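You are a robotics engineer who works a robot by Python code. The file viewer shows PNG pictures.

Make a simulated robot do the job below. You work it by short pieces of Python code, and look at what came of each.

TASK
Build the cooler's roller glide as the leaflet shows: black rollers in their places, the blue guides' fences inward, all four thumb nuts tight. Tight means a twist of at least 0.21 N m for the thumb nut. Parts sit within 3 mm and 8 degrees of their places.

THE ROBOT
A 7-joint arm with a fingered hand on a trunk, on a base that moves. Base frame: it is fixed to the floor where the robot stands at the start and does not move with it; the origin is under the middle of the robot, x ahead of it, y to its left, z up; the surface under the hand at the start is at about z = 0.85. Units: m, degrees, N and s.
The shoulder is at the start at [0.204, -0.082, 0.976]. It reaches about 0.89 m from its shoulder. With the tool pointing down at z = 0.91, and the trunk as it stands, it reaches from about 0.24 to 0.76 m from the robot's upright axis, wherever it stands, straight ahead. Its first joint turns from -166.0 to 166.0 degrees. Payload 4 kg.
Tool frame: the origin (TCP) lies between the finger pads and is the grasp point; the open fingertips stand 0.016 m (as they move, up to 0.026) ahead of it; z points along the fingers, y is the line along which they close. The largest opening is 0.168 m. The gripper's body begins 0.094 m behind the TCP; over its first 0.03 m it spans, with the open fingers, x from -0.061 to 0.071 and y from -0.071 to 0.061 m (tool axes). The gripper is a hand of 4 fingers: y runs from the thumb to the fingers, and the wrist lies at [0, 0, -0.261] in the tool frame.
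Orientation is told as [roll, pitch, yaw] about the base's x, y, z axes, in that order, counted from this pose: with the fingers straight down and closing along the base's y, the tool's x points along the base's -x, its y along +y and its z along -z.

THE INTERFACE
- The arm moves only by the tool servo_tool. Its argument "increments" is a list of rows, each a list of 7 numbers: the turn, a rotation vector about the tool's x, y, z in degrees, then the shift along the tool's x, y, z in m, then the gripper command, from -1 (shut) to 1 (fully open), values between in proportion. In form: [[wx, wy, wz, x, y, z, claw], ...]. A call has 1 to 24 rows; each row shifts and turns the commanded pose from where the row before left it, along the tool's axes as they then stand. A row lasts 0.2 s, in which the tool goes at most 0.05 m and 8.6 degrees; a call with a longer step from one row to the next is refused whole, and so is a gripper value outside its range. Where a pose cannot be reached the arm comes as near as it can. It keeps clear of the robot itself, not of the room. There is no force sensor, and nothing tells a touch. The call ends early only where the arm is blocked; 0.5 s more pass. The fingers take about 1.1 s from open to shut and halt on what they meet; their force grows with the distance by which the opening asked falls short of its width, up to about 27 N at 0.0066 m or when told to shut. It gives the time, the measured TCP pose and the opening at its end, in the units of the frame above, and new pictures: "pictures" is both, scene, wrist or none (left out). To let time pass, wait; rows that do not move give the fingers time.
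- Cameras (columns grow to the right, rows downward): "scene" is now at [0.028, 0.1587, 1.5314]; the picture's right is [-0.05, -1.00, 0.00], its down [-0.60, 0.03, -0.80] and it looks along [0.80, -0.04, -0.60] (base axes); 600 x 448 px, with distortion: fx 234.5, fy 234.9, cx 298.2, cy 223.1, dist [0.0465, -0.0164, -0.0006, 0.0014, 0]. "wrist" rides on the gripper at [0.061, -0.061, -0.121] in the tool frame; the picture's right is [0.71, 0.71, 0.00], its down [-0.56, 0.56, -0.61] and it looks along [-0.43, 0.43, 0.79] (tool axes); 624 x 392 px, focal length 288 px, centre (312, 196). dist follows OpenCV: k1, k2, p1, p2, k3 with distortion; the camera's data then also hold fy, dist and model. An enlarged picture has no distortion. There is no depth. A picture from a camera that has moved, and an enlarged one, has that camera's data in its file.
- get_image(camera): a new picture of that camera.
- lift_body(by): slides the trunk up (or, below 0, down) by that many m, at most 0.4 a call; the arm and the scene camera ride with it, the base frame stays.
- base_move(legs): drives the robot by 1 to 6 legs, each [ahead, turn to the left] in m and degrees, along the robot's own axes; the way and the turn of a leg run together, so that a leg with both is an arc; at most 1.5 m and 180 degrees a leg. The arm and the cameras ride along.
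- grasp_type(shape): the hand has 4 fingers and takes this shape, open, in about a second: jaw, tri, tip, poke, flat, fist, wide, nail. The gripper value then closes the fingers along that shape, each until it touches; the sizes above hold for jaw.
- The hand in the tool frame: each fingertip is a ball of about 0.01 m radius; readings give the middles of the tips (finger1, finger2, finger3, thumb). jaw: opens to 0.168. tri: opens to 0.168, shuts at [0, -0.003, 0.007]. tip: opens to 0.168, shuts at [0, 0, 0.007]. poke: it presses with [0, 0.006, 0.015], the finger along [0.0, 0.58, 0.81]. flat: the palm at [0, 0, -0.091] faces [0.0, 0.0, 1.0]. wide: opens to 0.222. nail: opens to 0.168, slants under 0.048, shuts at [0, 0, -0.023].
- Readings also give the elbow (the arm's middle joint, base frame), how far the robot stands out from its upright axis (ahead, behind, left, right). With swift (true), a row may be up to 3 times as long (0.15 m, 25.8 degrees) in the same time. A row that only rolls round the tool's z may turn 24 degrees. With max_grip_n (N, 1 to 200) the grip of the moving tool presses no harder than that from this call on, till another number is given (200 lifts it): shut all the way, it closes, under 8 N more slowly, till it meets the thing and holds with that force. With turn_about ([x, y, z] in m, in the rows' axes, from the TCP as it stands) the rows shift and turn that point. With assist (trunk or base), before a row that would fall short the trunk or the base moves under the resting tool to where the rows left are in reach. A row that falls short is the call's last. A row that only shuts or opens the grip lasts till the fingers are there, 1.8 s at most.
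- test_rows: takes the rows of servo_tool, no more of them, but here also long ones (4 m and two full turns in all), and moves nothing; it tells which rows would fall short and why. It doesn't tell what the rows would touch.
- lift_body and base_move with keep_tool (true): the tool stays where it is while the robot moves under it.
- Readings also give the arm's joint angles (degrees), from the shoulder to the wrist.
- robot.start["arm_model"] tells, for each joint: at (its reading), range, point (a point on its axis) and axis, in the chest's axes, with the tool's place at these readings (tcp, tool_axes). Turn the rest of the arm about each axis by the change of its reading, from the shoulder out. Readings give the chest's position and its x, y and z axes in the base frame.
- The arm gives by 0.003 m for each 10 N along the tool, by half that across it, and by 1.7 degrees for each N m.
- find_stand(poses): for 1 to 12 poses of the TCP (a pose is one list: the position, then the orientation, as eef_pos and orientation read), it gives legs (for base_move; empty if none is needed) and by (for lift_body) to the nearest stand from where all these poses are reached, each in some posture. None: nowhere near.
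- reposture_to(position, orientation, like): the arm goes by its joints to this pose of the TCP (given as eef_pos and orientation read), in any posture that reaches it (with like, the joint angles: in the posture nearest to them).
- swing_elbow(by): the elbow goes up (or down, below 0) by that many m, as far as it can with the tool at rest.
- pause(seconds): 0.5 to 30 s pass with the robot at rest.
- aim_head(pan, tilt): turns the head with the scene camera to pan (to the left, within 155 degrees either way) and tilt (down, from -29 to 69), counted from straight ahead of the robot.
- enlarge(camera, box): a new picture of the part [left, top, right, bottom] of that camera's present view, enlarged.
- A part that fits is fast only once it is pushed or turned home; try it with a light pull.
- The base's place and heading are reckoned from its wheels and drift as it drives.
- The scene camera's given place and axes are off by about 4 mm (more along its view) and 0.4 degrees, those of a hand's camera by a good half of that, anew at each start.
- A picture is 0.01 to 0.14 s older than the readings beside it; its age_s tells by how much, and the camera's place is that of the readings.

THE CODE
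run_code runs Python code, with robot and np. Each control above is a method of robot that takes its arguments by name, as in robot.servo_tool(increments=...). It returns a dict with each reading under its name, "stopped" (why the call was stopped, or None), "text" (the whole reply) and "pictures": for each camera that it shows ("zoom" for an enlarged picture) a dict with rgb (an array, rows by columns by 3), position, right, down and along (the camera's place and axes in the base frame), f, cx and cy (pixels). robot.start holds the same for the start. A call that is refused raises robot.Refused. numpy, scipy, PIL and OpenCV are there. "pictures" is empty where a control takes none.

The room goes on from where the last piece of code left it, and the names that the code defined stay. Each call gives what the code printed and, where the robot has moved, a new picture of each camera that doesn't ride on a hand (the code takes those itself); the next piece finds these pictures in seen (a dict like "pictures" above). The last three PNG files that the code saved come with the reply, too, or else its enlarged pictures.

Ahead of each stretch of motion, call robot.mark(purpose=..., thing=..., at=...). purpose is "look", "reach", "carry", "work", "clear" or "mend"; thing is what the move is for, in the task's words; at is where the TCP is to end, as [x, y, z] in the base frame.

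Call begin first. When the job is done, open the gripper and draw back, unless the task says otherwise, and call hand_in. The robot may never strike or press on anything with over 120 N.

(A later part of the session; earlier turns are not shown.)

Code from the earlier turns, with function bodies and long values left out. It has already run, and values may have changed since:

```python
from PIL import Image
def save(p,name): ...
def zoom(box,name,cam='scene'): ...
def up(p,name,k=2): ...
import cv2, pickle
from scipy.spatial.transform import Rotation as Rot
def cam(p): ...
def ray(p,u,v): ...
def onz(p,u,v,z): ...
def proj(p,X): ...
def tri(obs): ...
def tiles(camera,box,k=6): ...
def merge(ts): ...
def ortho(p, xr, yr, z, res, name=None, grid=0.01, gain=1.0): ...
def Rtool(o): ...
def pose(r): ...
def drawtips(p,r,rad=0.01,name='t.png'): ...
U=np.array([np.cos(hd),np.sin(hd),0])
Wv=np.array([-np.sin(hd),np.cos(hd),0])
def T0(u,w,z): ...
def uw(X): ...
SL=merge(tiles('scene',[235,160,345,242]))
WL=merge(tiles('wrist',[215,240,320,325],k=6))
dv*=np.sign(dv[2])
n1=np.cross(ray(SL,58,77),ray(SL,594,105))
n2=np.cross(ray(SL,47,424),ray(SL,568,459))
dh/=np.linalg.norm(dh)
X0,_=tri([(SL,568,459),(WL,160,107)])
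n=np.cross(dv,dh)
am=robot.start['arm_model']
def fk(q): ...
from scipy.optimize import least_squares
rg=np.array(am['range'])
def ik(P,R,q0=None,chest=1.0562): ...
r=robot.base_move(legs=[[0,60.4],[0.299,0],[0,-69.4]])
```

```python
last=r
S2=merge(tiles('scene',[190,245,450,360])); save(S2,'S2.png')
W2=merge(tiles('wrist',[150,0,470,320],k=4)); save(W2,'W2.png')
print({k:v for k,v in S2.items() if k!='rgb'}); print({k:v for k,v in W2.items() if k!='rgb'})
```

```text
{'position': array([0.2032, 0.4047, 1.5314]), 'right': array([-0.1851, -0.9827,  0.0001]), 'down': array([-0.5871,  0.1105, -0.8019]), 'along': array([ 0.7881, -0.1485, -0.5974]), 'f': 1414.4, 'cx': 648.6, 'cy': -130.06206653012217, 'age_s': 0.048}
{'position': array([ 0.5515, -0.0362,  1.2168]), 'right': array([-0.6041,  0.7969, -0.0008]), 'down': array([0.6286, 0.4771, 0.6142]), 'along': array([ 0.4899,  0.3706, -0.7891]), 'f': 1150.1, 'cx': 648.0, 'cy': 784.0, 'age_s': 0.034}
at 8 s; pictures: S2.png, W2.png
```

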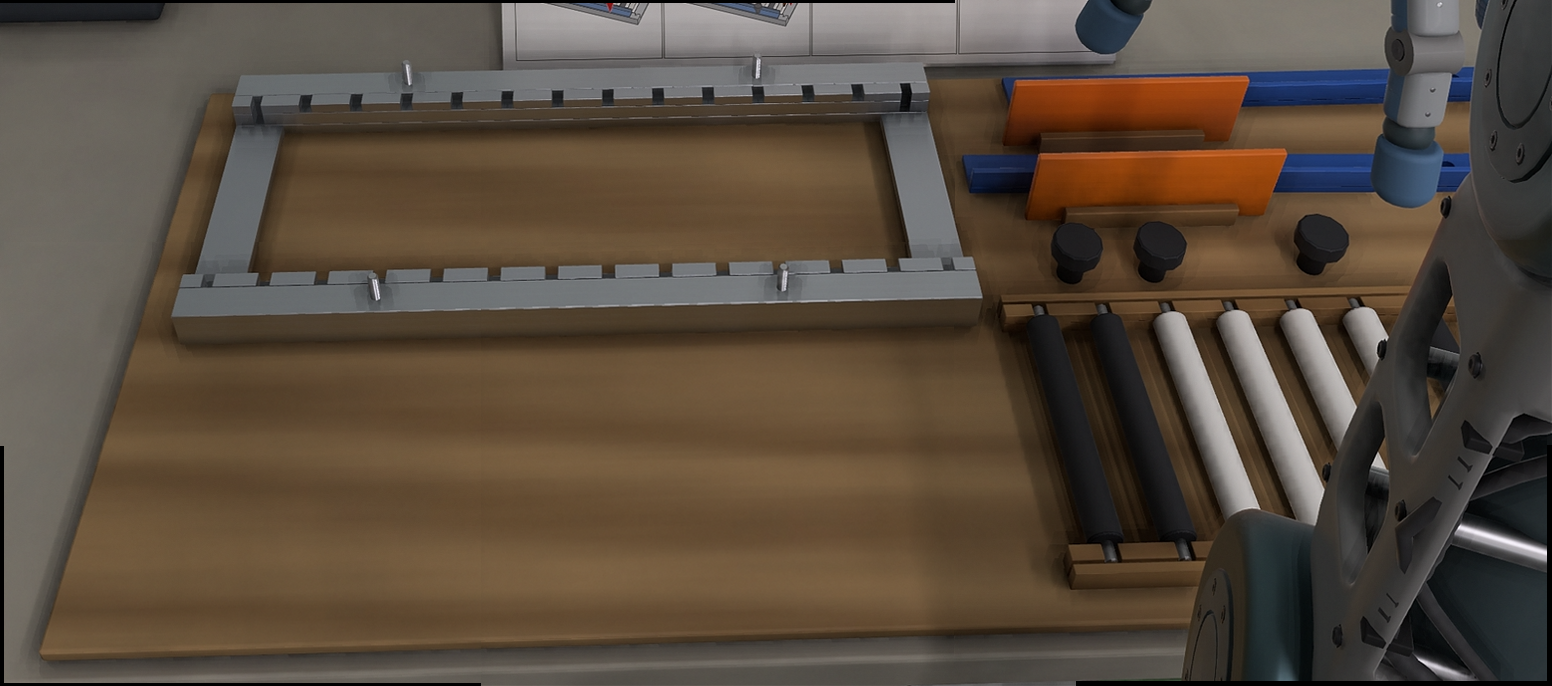

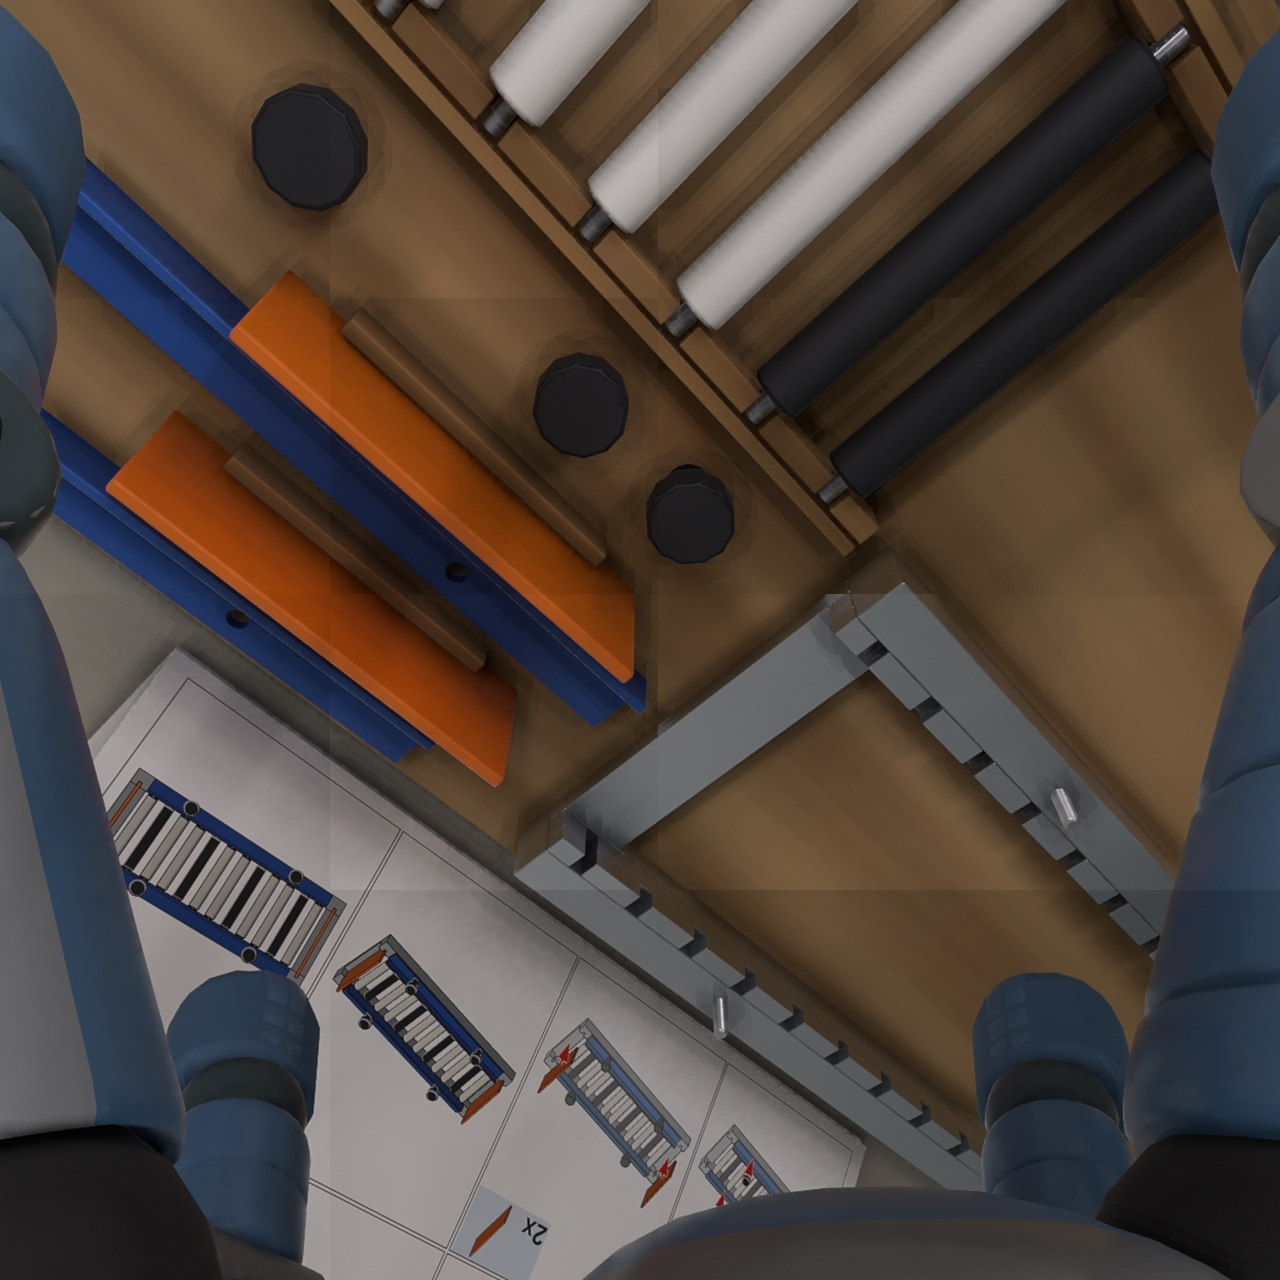

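```python
def X3(u,w,z): return np.multiply.outer(np.asarray(u,float),U)+np.multiply.outer(np.asarray(w,float),Wv)+np.multiply.outer(np.asarray(z,float),np.array([0,0,1.]))
def orth(p,ur,wr,z,res,name=None,grid=0.01,gain=1.4,lines=None):
    us=ur[1]-res*np.arange(int(round((ur[1]-ur[0])/res))); ws=wr[1]-res*np.arange(int(round((wr[1]-wr[0])/res)))
    A,B=np.meshgrid(us,ws,indexing='ij')
    uv=proj(p,X3(A,B,np.full_like(A,z))).astype(np.float32)
    im=cv2.remap(p['rgb'],uv[...,0],uv[...,1],cv2.INTER_CUBIC)
    im=np.clip(im.astype(float)*gain,0,255).astype(np.uint8).copy()
    o=im.copy()
    if grid:
        for x in np.arange(np.ceil(ur[0]/grid)*grid,ur[1],grid):
            r_=int(round((ur[1]-x)/res)); cv2.line(o,(0,r_),(8,r_),(255,255,0),1); cv2.putText(o,'%d'%round(x*1000),(10,r_+4),0,0.35,(255,255,0),1)
        for y in np.arange(np.ceil(wr[0]/grid)*grid,wr[1],grid):
            c=int(round((wr[1]-y)/res)); cv2.line(o,(c,0),(c,8),(255,255,0),1); cv2.putText(o,'%d'%round(y*1000),(c-10,20),0,0.35,(255,255,0),1)
    if name: Image.fromarray(o).save(name)
    return o if not name else None
orth(W2,(0.44,0.80),(0.03,0.50),0.885,0.0004,'o.png',grid=0.02)
orth(S2,(0.44,0.80),(0.03,0.70),0.885,0.0004,'o2.png',grid=0.02)
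for k,(a,b) in {'fr_nr':((982,298),(905,583)),'fr_fr':((924,63),(515,873)),'studNR':((784,265),(1070,820)),'studFR':((758,56),(722,1033)),'np_tl':((1039,154),(628,681)),'np_tr':((1287,150),(231,333)),'fp_tl':((1015,80),(497,784)),'fp_tr':((1249,77),(108,489)),'pin2n':((1187,556),(1185,35)),'pin2f':((1102,306),(751,418)),'pin1f':((1039,307),(824,497)),'nut1':((1077,237),(691,522)),'nut3':((1322,229),(306,150))}.items():
    X,e=tri([(S2,*a),(W2,*b)]); print(k,uw(X),np.round(e[0]*2000,1))
```

```text
fr_nr [0.6128 0.2357 0.8822] 1.7
fr_fr [0.7973 0.2332 0.8814] 4.2
studNR [0.6233 0.3438 0.9004] 0.7
studFR [0.7878 0.3433 0.9002] 4.4
np_tl [0.6918 0.1887 0.9084] 1.7
np_tr [0.6939 0.0407 0.904 ] 0.6
fp_tl [0.7533 0.1879 0.9073] 2.2
fp_tr [0.7558 0.0405 0.9034] 2.7
pin2n [0.4729 0.166  0.87  ] 0.9
pin2f [0.6167 0.1653 0.8665] 1.0
pin1f [0.6163 0.2008 0.8675] 1.0
nut1 [0.6495 0.1726 0.8836] 1.6
nut3 [0.6528 0.0286 0.8807] 3.3
at 8 s; pictures: o.png, o2.png
```

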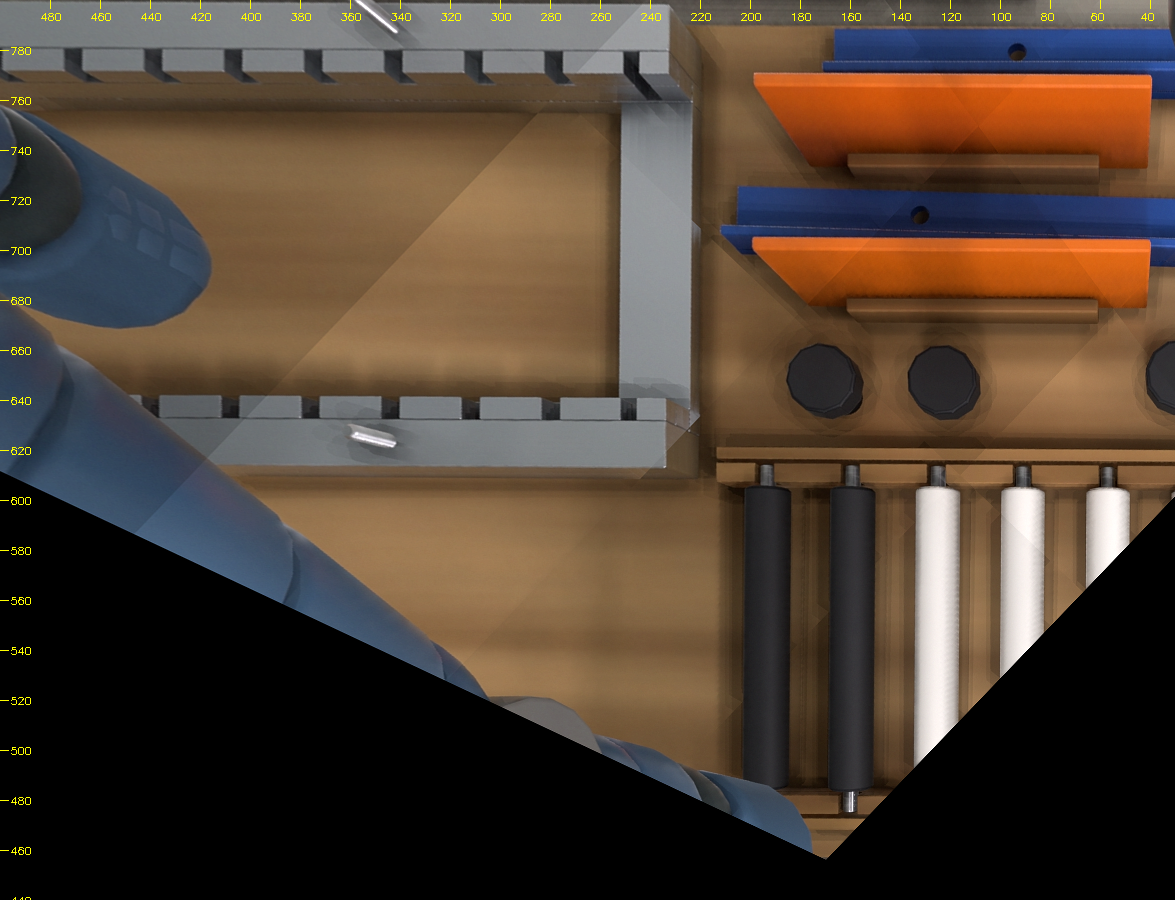

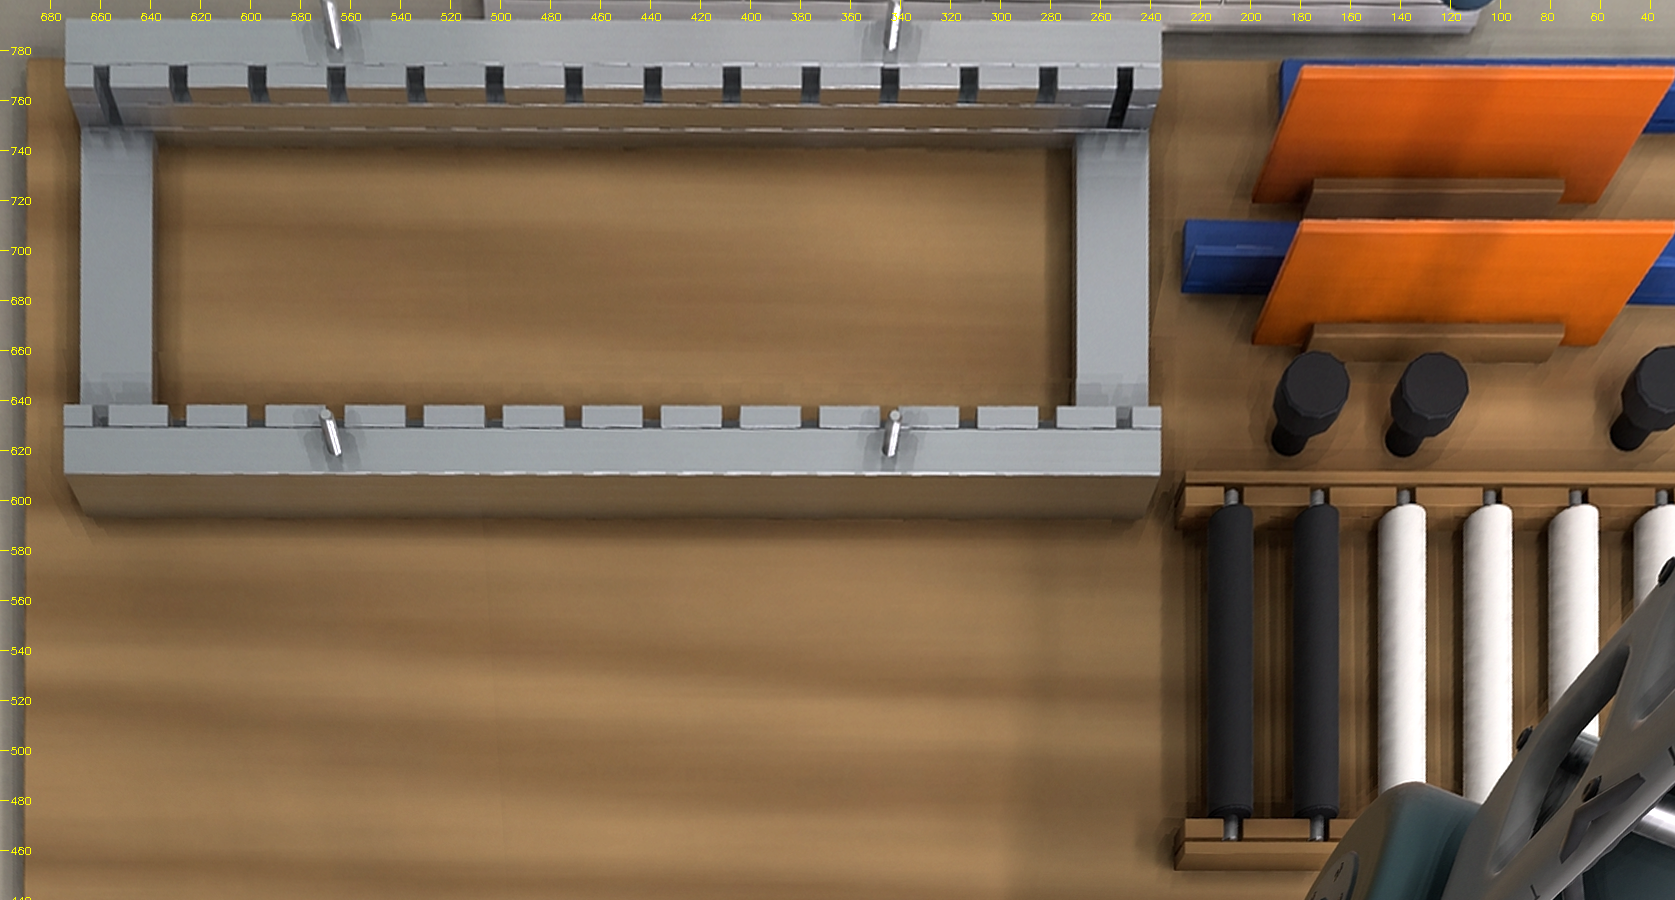

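```python
robot.mark(purpose='reach',thing='black roller',at=[float(x) for x in X3(0.545,0.2005,0.885)])
r=robot.grasp_type(shape='tip'); print(r['text']); last=r
```

```text
time_s: 8.6
eef_pos: [0.6198, 0.0157, 1.0954]
orientation: [0.0, 0.0, -7.8]
opening: 0.1679
shape: tip
fingertips: [[0.1229, 0.0003, -0.0119], [-0.0004, 0.0928, 0.0065], [-0.1228, 0.0005, -0.0126], [-0.0001, -0.0932, 0.0065]]
joint angles: [29.5, -7.4, -3.3, 93.2, -22.0, 90.1, -90.2]
elbow: [0.3642, 0.1314, 1.3201]
trunk travel left (down, up): [-0.54, 0.05]
robot x, y, heading: [0.1546, 0.251, -8.0]
stands out: [0.631, 0.258, 0.267, 0.275]
chest position: [0.1546, 0.2511, 1.0554]
chest axes: [[0.9907, -0.136, 0.0], [0.136, 0.9907, 0.0], [0.0, 0.0, 1.0]]
head pan, tilt: [-2.8, 36.7]
at 9 s; pictures: scene
```

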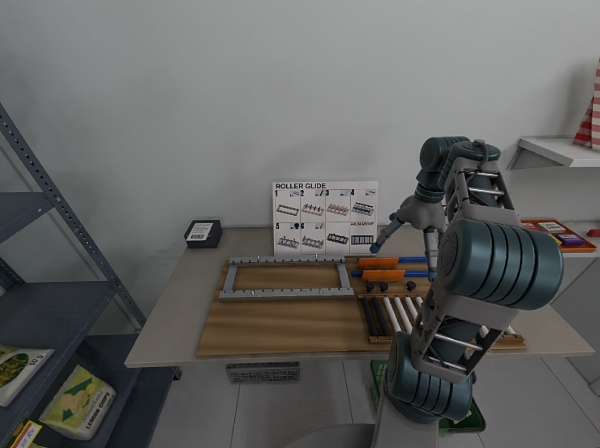

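```python
from scipy.spatial.transform import Slerp
CMD={'p':np.array(last['eef_pos']),'R':Rtool(last['orientation']),'g':0.168}
LOG=[]
def gv(o): return float(np.clip(2*o/0.168-1,-1,1))
def RY(yaw,tu=0,tw=0):
    # yaw in table axes; tu, tw: lean about the table's u and w axes
    return Rot.from_rotvec(np.radians(tu)*U+np.radians(tw)*Wv).as_matrix()@Rtool([0,0,yaw-9])
def mkrows(path):
    p,R=CMD['p'],CMD['R']; rows=[]
    for q,Q,g in path:
        rows.append([float(x) for x in np.r_[Rot.from_matrix(R.T@Q).as_rotvec(degrees=True),R.T@(q-p),gv(g)]]); p,R=q,Q
    return rows
def tabR(R):
    e=Rot.from_matrix(Rtool([0,0,-9]).T@np.diag([1.,1,1])@np.eye(3)).as_matrix()
    M=np.array([U,Wv,[0,0,1.]])@R@np.diag([-1.,1,-1]); return Rot.from_matrix(M).as_euler('zyx',degrees=True)[::-1]
def show(r):
    P,R=pose(r)
    print('t',r['time_s'],'uwz',np.round(uw(P)*1000,1),'rot(u,w,z)',np.round(tabR(R),2),'err mm',np.round(uw(P-CMD['p'])*1000,1),'deg',np.round(uw(Rot.from_matrix(R@CMD['R'].T).as_rotvec(degrees=True)),2),'open',r['opening'],'stop',r['stopped'])
    print('   q',r['joint angles'],'tips',r['fingertips'],'chest z',r['chest position'][2])
def run(path,quiet=False,**kw):
    global last
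    for i in range(0,len(path),24):
        part=path[i:i+24]
        r=robot.servo_tool(increments=mkrows(part),**kw); last=r
        CMD['p'],CMD['R'],CMD['g']=np.array(part[-1][0]),part[-1][1],part[-1][2]
        LOG.append((dict(CMD),{k:v for k,v in r.items() if k!='pictures'}))
        if r['stopped']:
            print(r['text']); raise RuntimeError('stopped')
    if not quiet: show(r)
    return r
def line(p1,R1=None,g1=None,step=0.04,n=None,start=None,ease=False,rstep=8.0):
    p0,R0,g0=start if start else (CMD['p'],CMD['R'],CMD['g'])
    R1=R0 if R1 is None else R1; g1=g0 if g1 is None else g1
    rv=Rot.from_matrix(R1@R0.T).as_rotvec(); k=1.5 if ease else 1
    if n is None: n=max(1,int(np.ceil(k*np.linalg.norm(p1-p0)/step)),int(np.ceil(k*np.degrees(np.linalg.norm(rv))/rstep)))
    out=[]
    for i in range(1,n+1):
        s=i/n
        if ease: s=s*s*(3-2*s)
        out.append((p0+(p1-p0)*s,Rot.from_rotvec(rv*s).as_matrix()@R0,g0+(g1-g0)*s))
    return out
path=line(X3(0.545,0.2005,0.945),RY(-90),0.144,rstep=8.4)
print(robot.test_rows(increments=mkrows(path))['text'])
r=run(path)
W3=merge(tiles('wrist',[110,0,510,330],k=3.2)); save(W3,'W3.png')
```

```text
every row is in reach
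fingertips at the last pose, as now bent (base frame): [[0.59, 0.234, 0.957], [0.662, 0.098, 0.938], [0.551, -0.009, 0.957], [0.479, 0.127, 0.938]]
t 11.4 uwz [545.2 201.1 943.8] rot(u,w,z) [ -0.1  -0.1 -90. ] err mm [ 0.2  0.6 -1.2] deg [-0.1 -0.1  0. ] open 0.144 stop None
   q [13.7, -2.9, -19.3, 139.2, 0.1, 60.1, -9.6] tips [[0.1236, 0.0002, -0.0127], [0.0005, 0.0796, 0.0072], [-0.124, 0.0005, -0.013], [-0.0008, -0.0807, 0.0074]] chest z 1.0557
at 11 s; pictures: scene, W3.png
```

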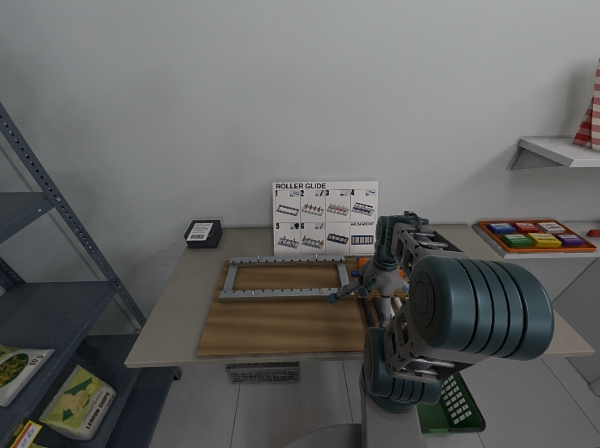

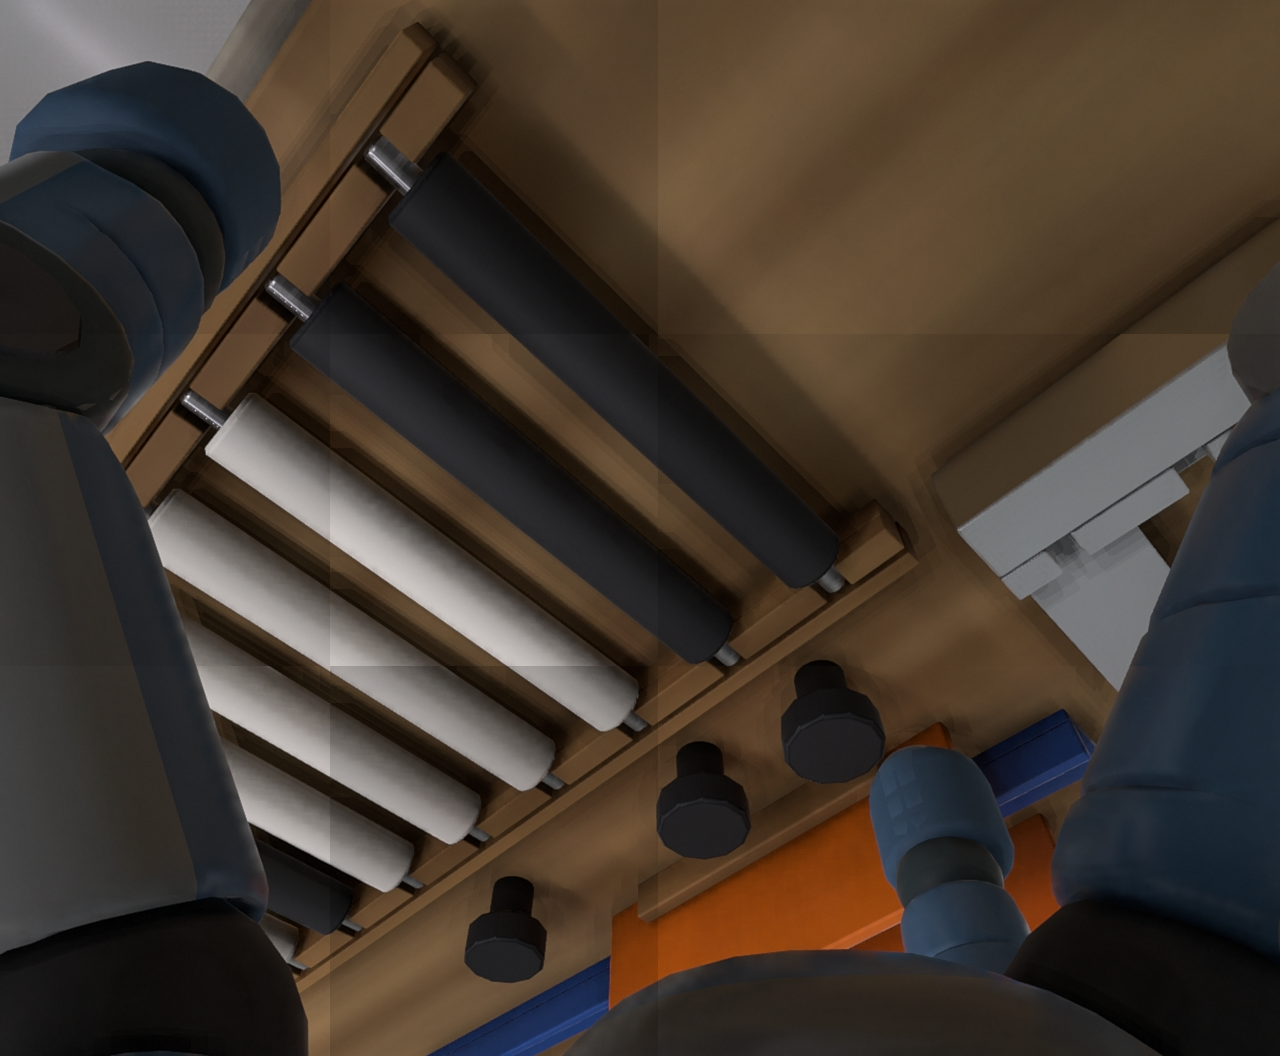

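```python
R3=last
orth(W3,(0.455,0.67),(0.07,0.30),0.870,0.0002,'o.png',grid=0.01,gain=1.8)
orth(W2,(0.455,0.67),(0.07,0.30),0.870,0.0002,'o2.png',grid=0.01,gain=1.8)
p=zoom([205,0,285,80],'t3.png','wrist')
```

```text
at 11 s; pictures: o.png, o2.png, t3.png
```

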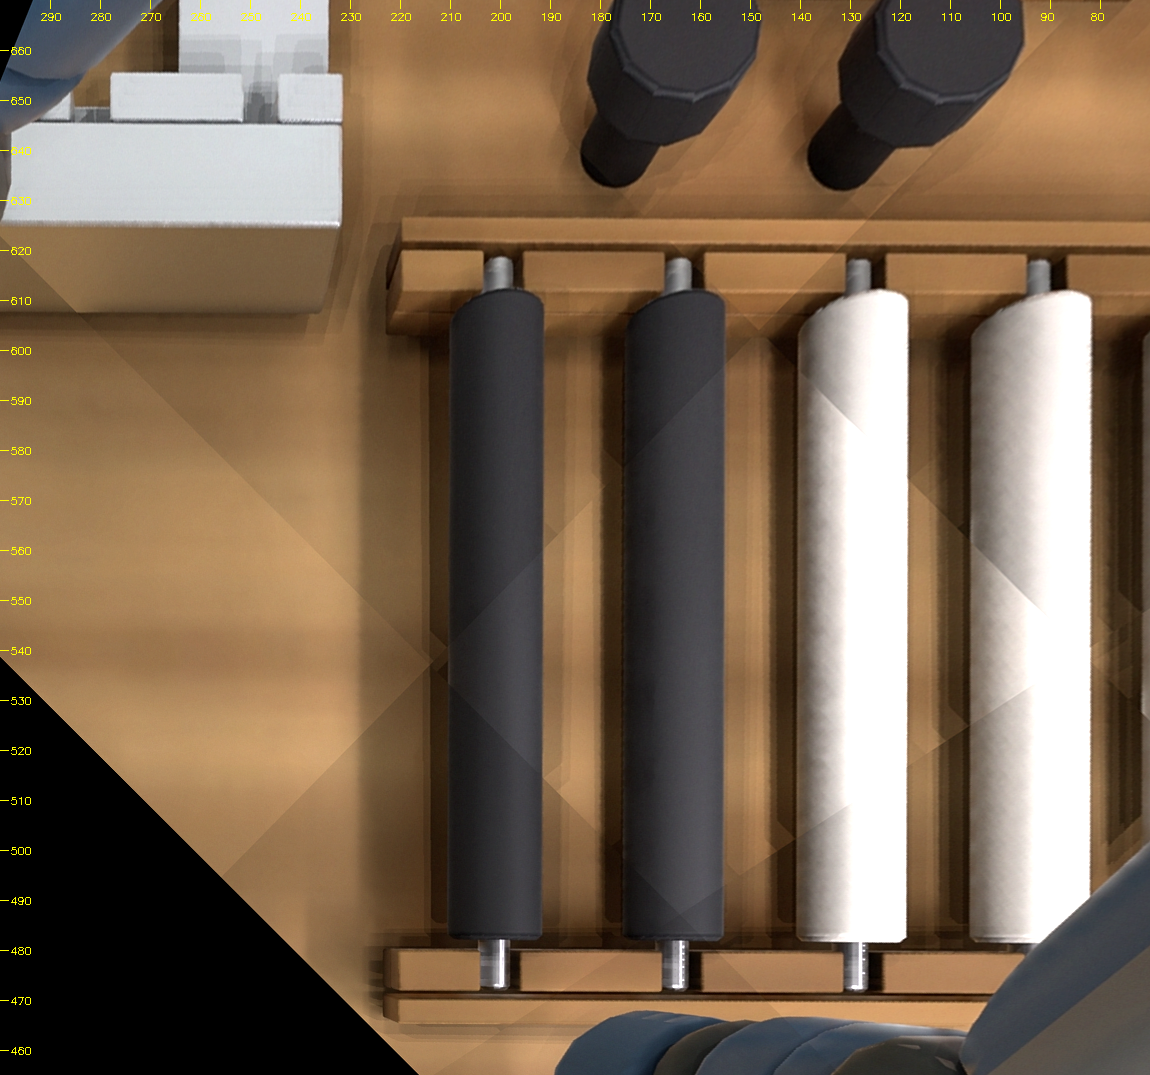

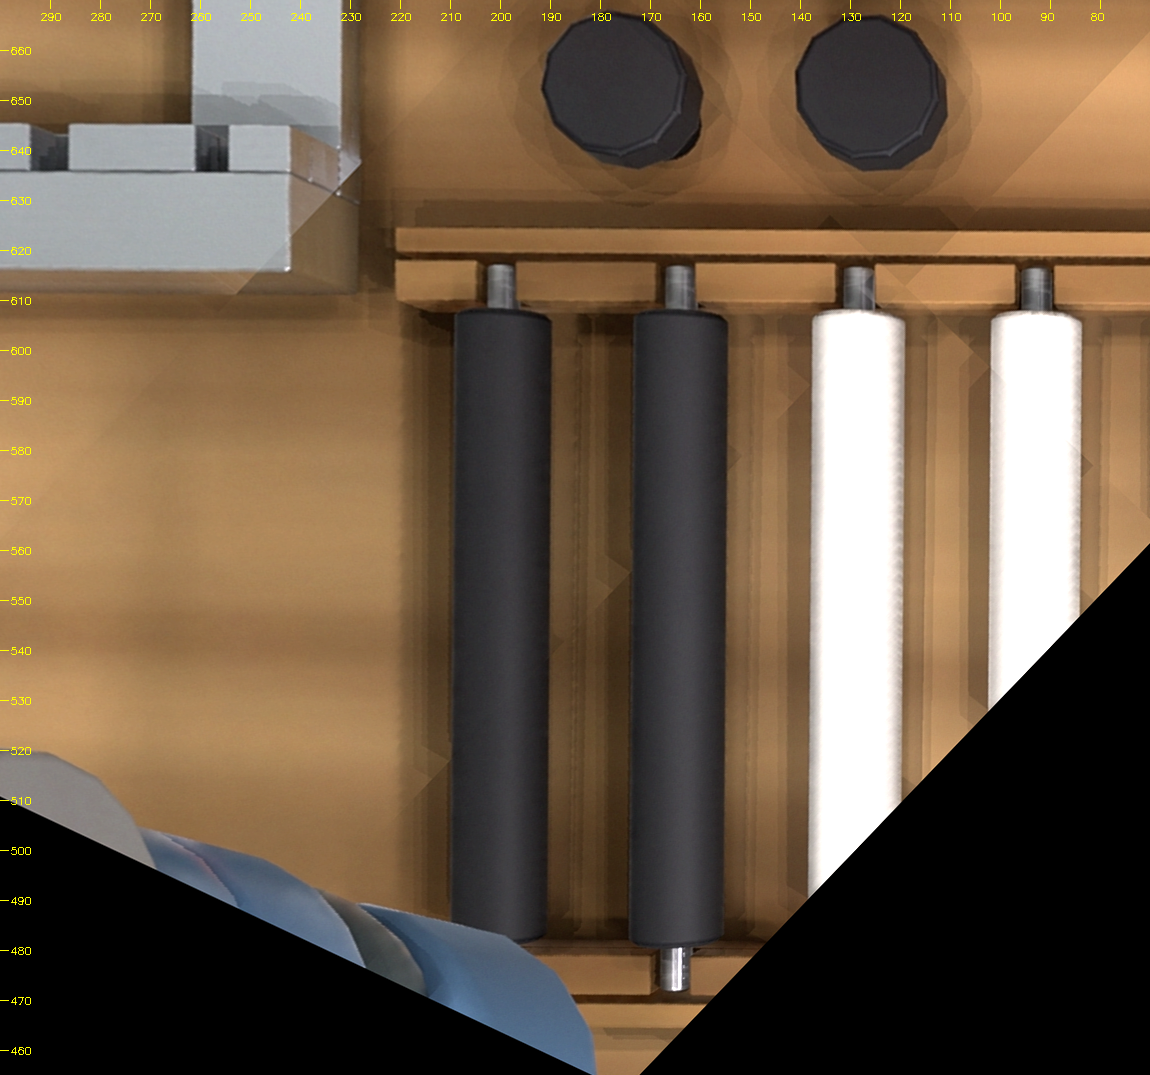

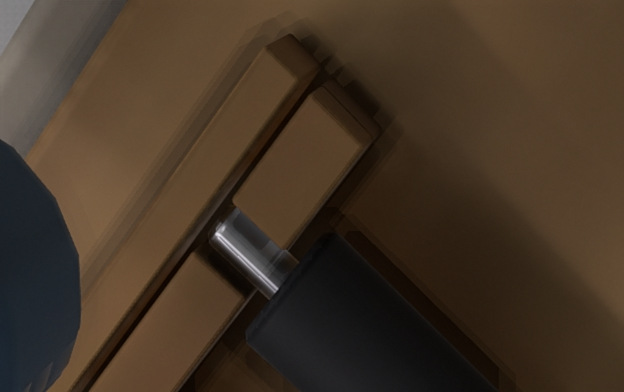

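```python
path=line(X3(0.545,0.2000,0.900),RY(-90.15),0.135,step=0.02)
path+=line(X3(0.545,0.2000,0.8892),step=0.006,start=path[-1])
r=run(path,max_grip_n=8)
W4=merge(tiles('wrist',[110,0,510,330],k=3.2)); save(W4,'W4.png'); R4=last
p=zoom([370,190,470,260],'t3.png','wrist')
```

```text
t 12.9 uwz [544.3 200.6 889.3] rot(u,w,z) [ -0.   -0.1 -90.4] err mm [-0.7  0.6  0.1] deg [-0.   -0.1  -0.25] open 0.1338 stop None
   q [13.9, -2.7, -11.9, 145.2, 0.0, 46.7, -9.7] tips [[0.1237, -0.0002, -0.0119], [0.0001, 0.076, 0.0061], [-0.124, 0.0005, -0.013], [0.0, -0.0766, 0.0062]] chest z 1.0558
at 13 s; pictures: scene, W4.png, t3.png
```

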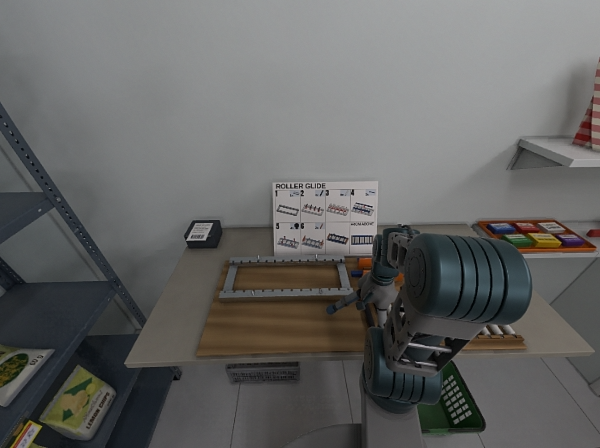

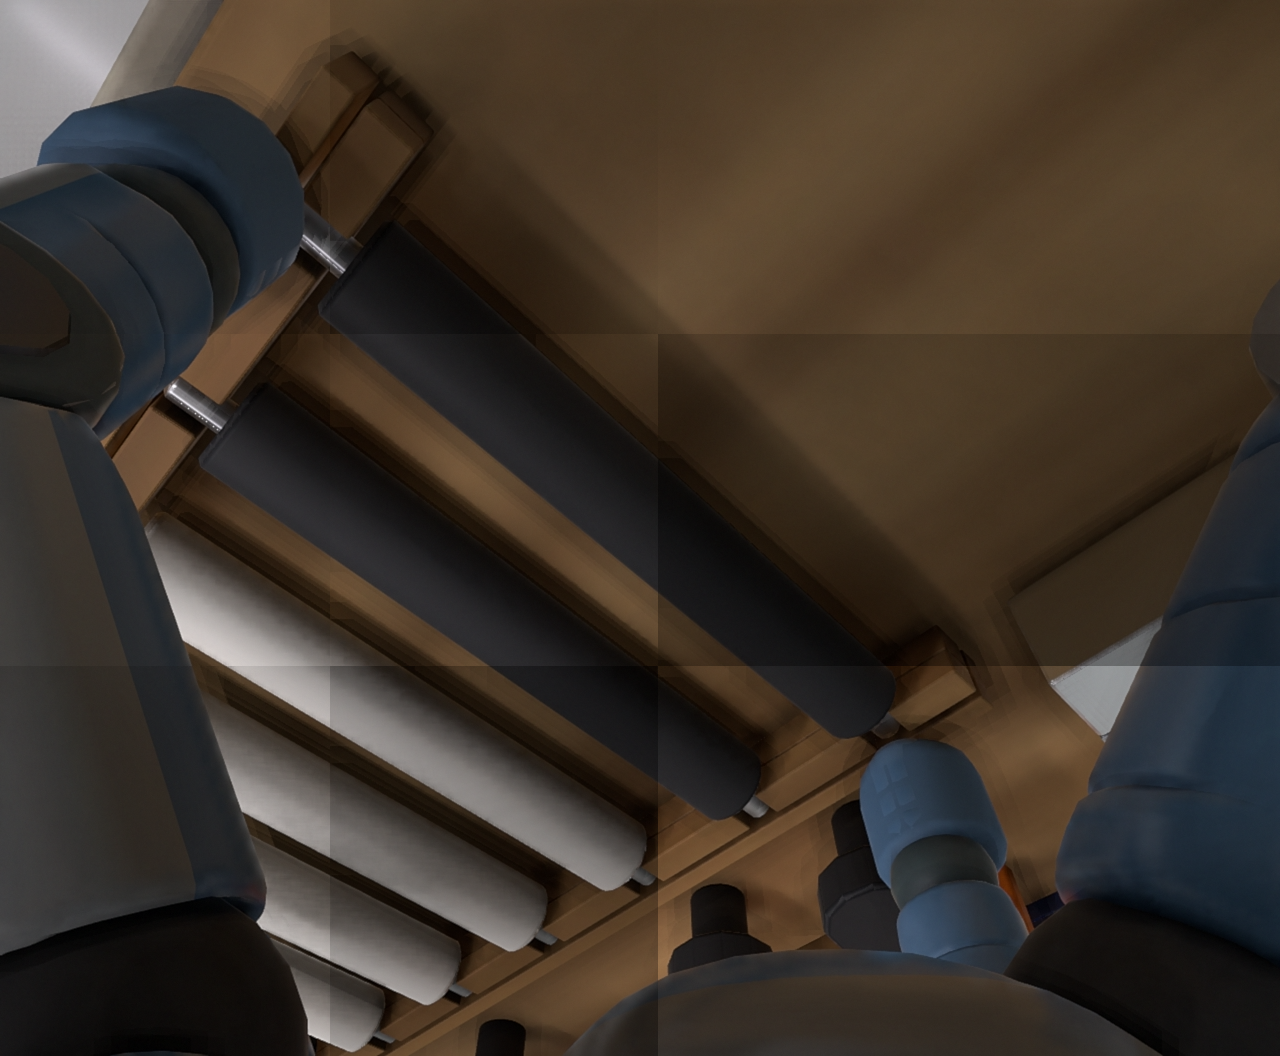

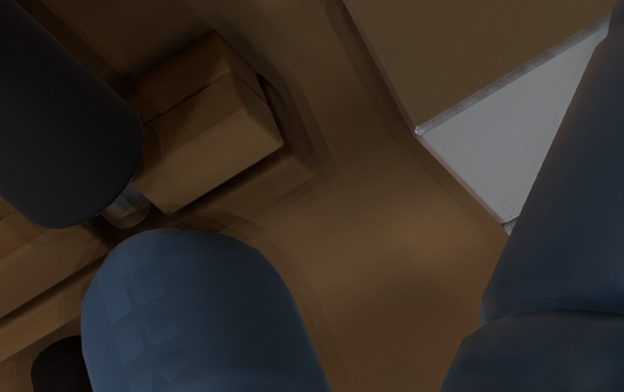

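```python
a=orth(W3,(0.455,0.635),(0.11,0.24),0.872,0.0002,grid=0.01,gain=2)
b=orth(W4,(0.455,0.635),(0.11,0.24),0.872,0.0002,grid=0.01,gain=2.4)
Image.fromarray(np.hstack([a,b])).save('o.png')
drawtips(W4,R4,name='t1.png')
```

```text
at 13 s; pictures: o.png, t1.png
```

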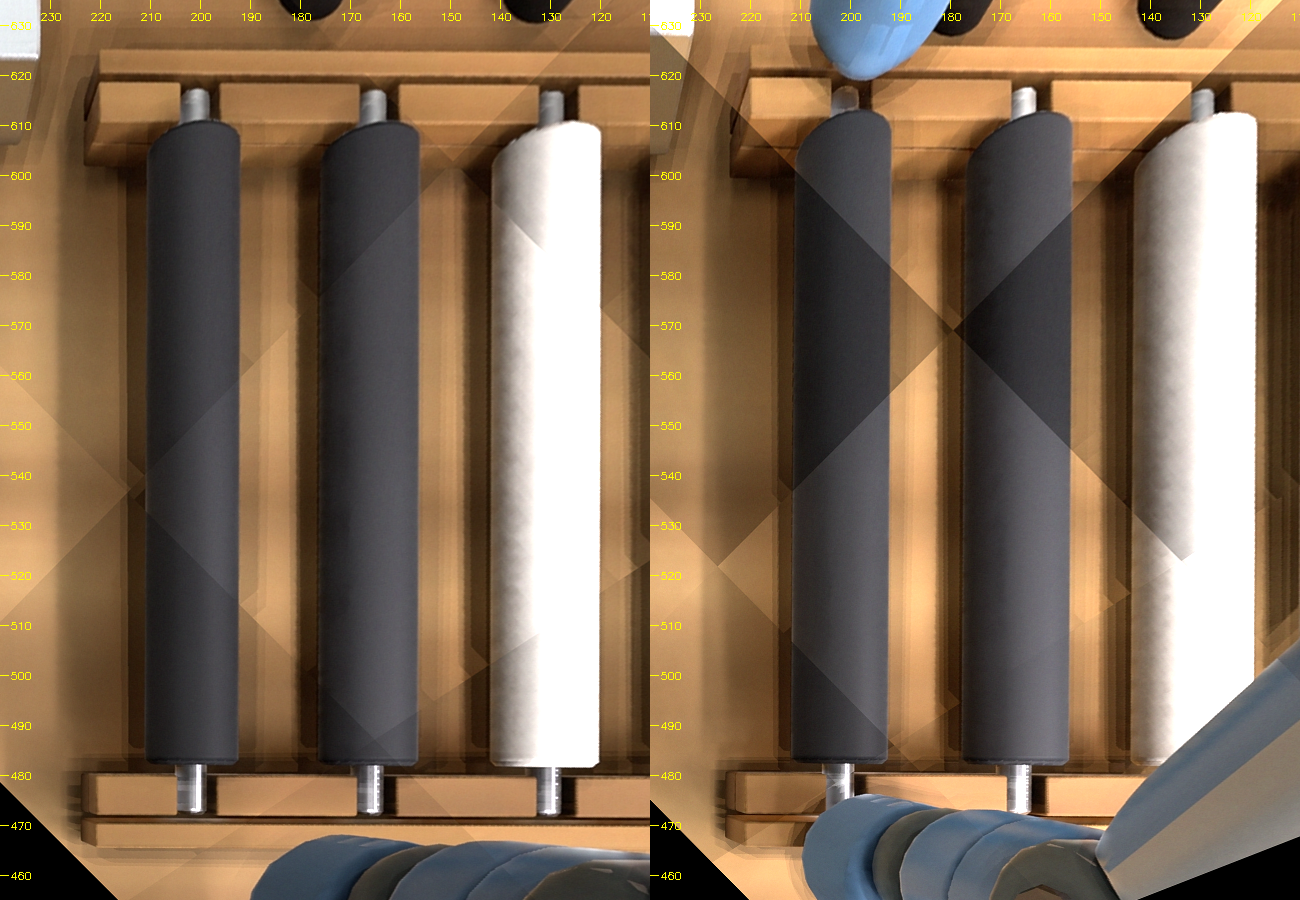

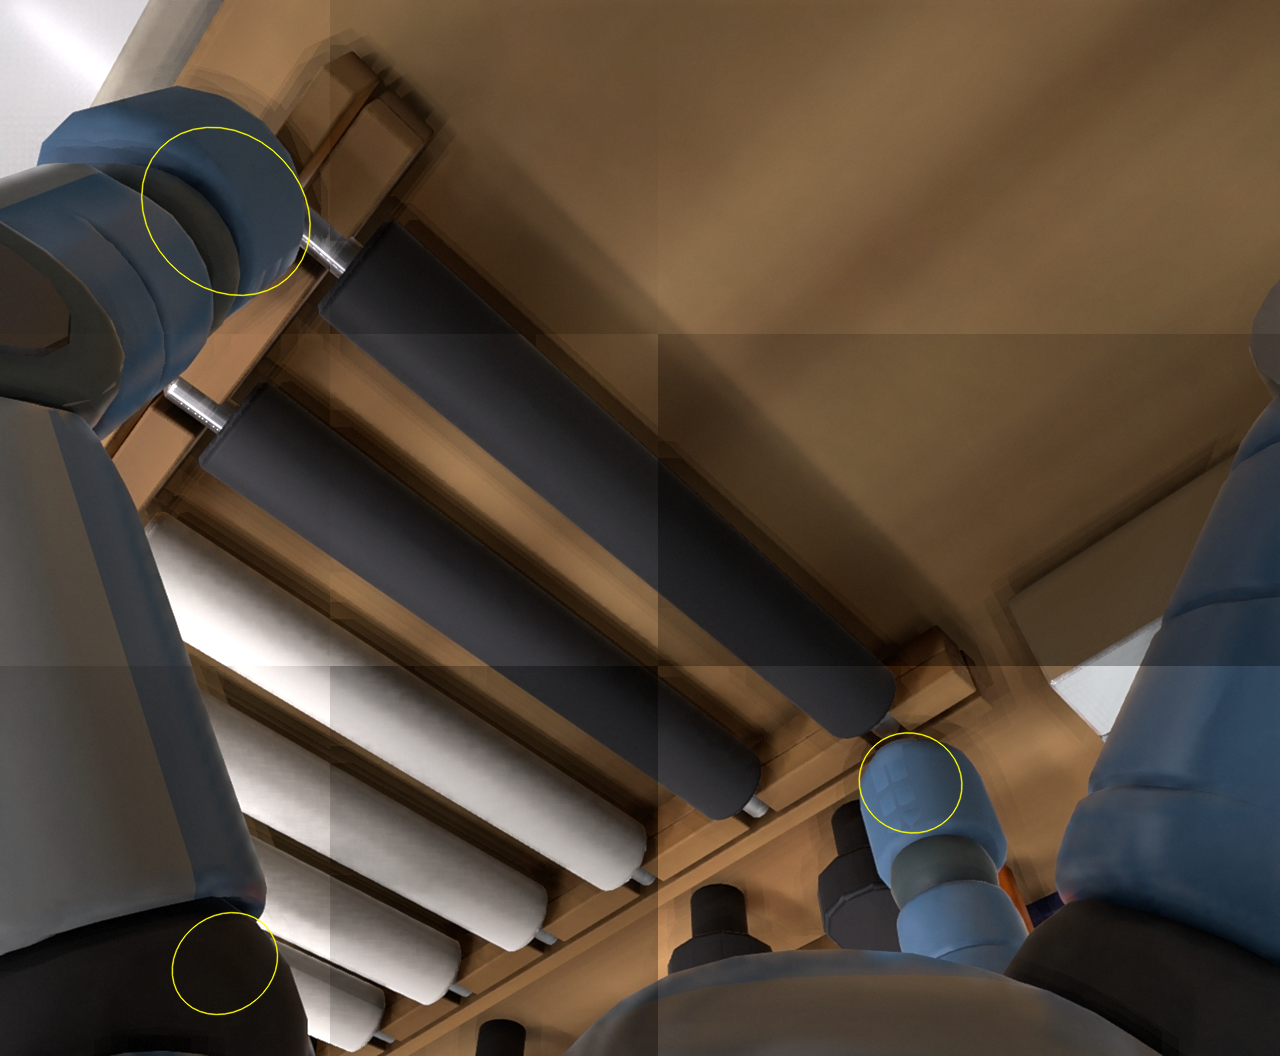

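```python
r=run([(CMD['p'],CMD['R'],0.114)],max_grip_n=8)
W5=merge(tiles('wrist',[110,0,510,330],k=3.2)); R5=last; drawtips(W5,R5,name='t1.png')
```

```text
t 13.6 uwz [545.3 198.7 890.7] rot(u,w,z) [  0.    0.2 -90.2] err mm [ 0.3 -1.3  1.5] deg [ 0.    0.2  -0.05] open 0.1214 stop None
   q [13.9, -2.7, -11.8, 144.9, 0.0, 47.1, -9.7] tips [[0.1233, -0.0002, -0.0128], [0.0003, 0.0703, 0.0068], [-0.1237, -0.0001, -0.0126], [-0.0008, -0.0704, 0.0072]] chest z 1.0558
at 14 s; pictures: scene, t1.png
```

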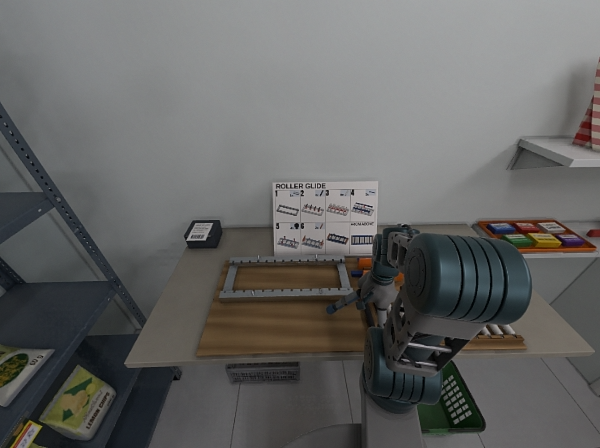

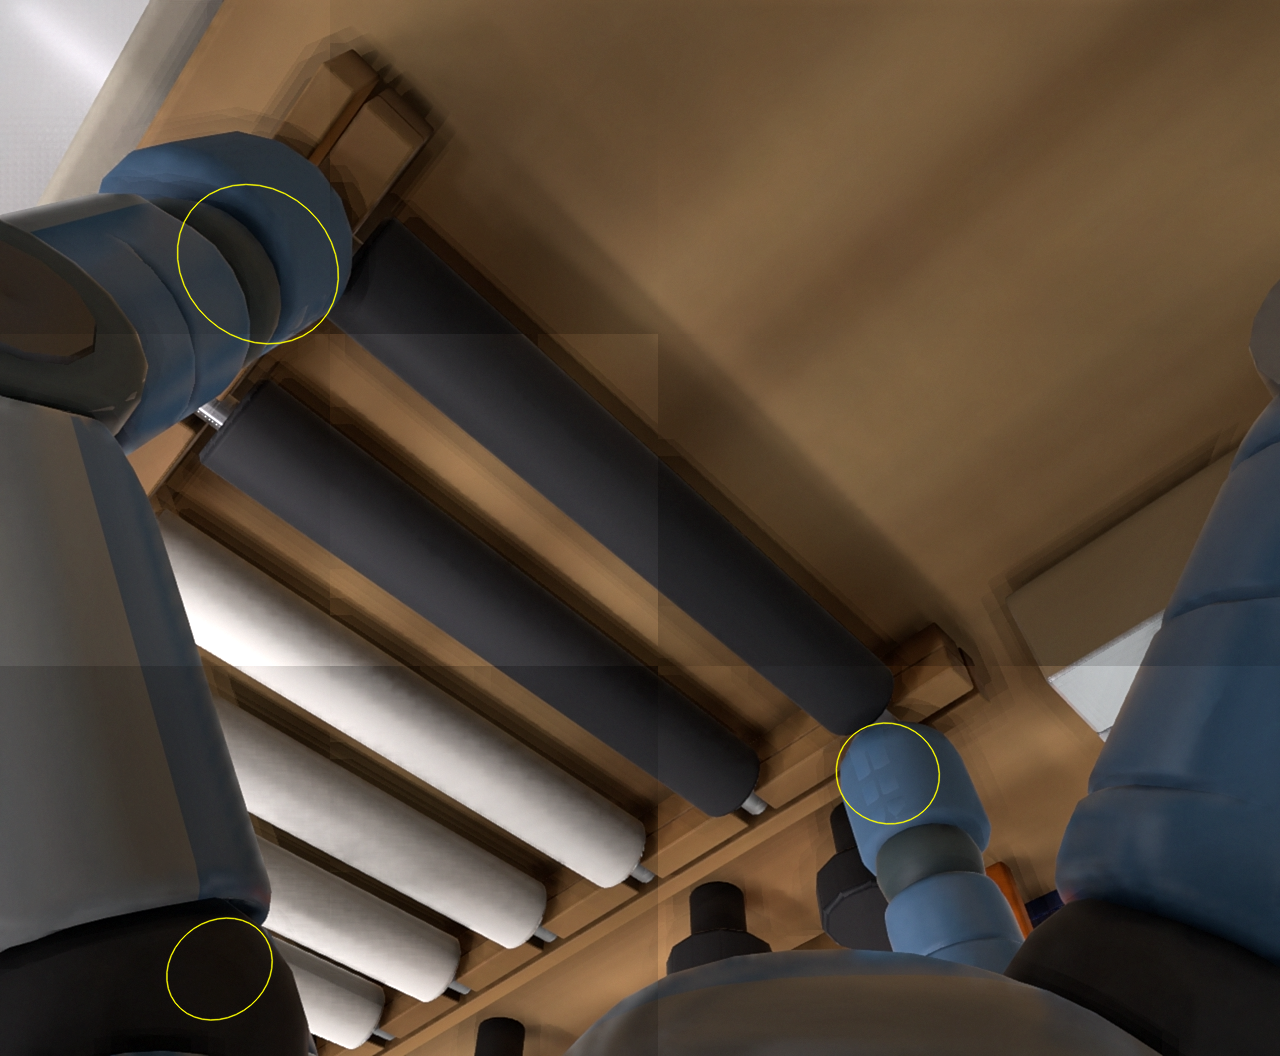

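```python
robot.mark(purpose='carry',thing='black roller',at=[float(x) for x in X3(0.706,0.598,0.90)])
p0=CMD['p'].copy()
path=[(p0+[0,0,dz],CMD['R'],CMD['g']) for dz in (0.003,0.009,0.018,0.03)]
r=run(path)
W6=merge(tiles('wrist',[110,0,510,330],k=3.2)); R6=last; drawtips(W6,R6,name='t1.png')
```

```text
t 14.9 uwz [548.1 201.3 920. ] rot(u,w,z) [ -0.1   0.  -90.3] err mm [3.1 1.3 0.8] deg [-0.1   0.   -0.15] open 0.1143 stop None
   q [13.7, -2.7, -16.0, 141.8, 0.0, 54.2, -9.4] tips [[0.1239, -0.0002, -0.0114], [0.0001, 0.0658, 0.0069], [-0.1233, -0.0006, -0.0128], [-0.0004, -0.0663, 0.0077]] chest z 1.0557
at 15 s; pictures: scene, t1.png
```

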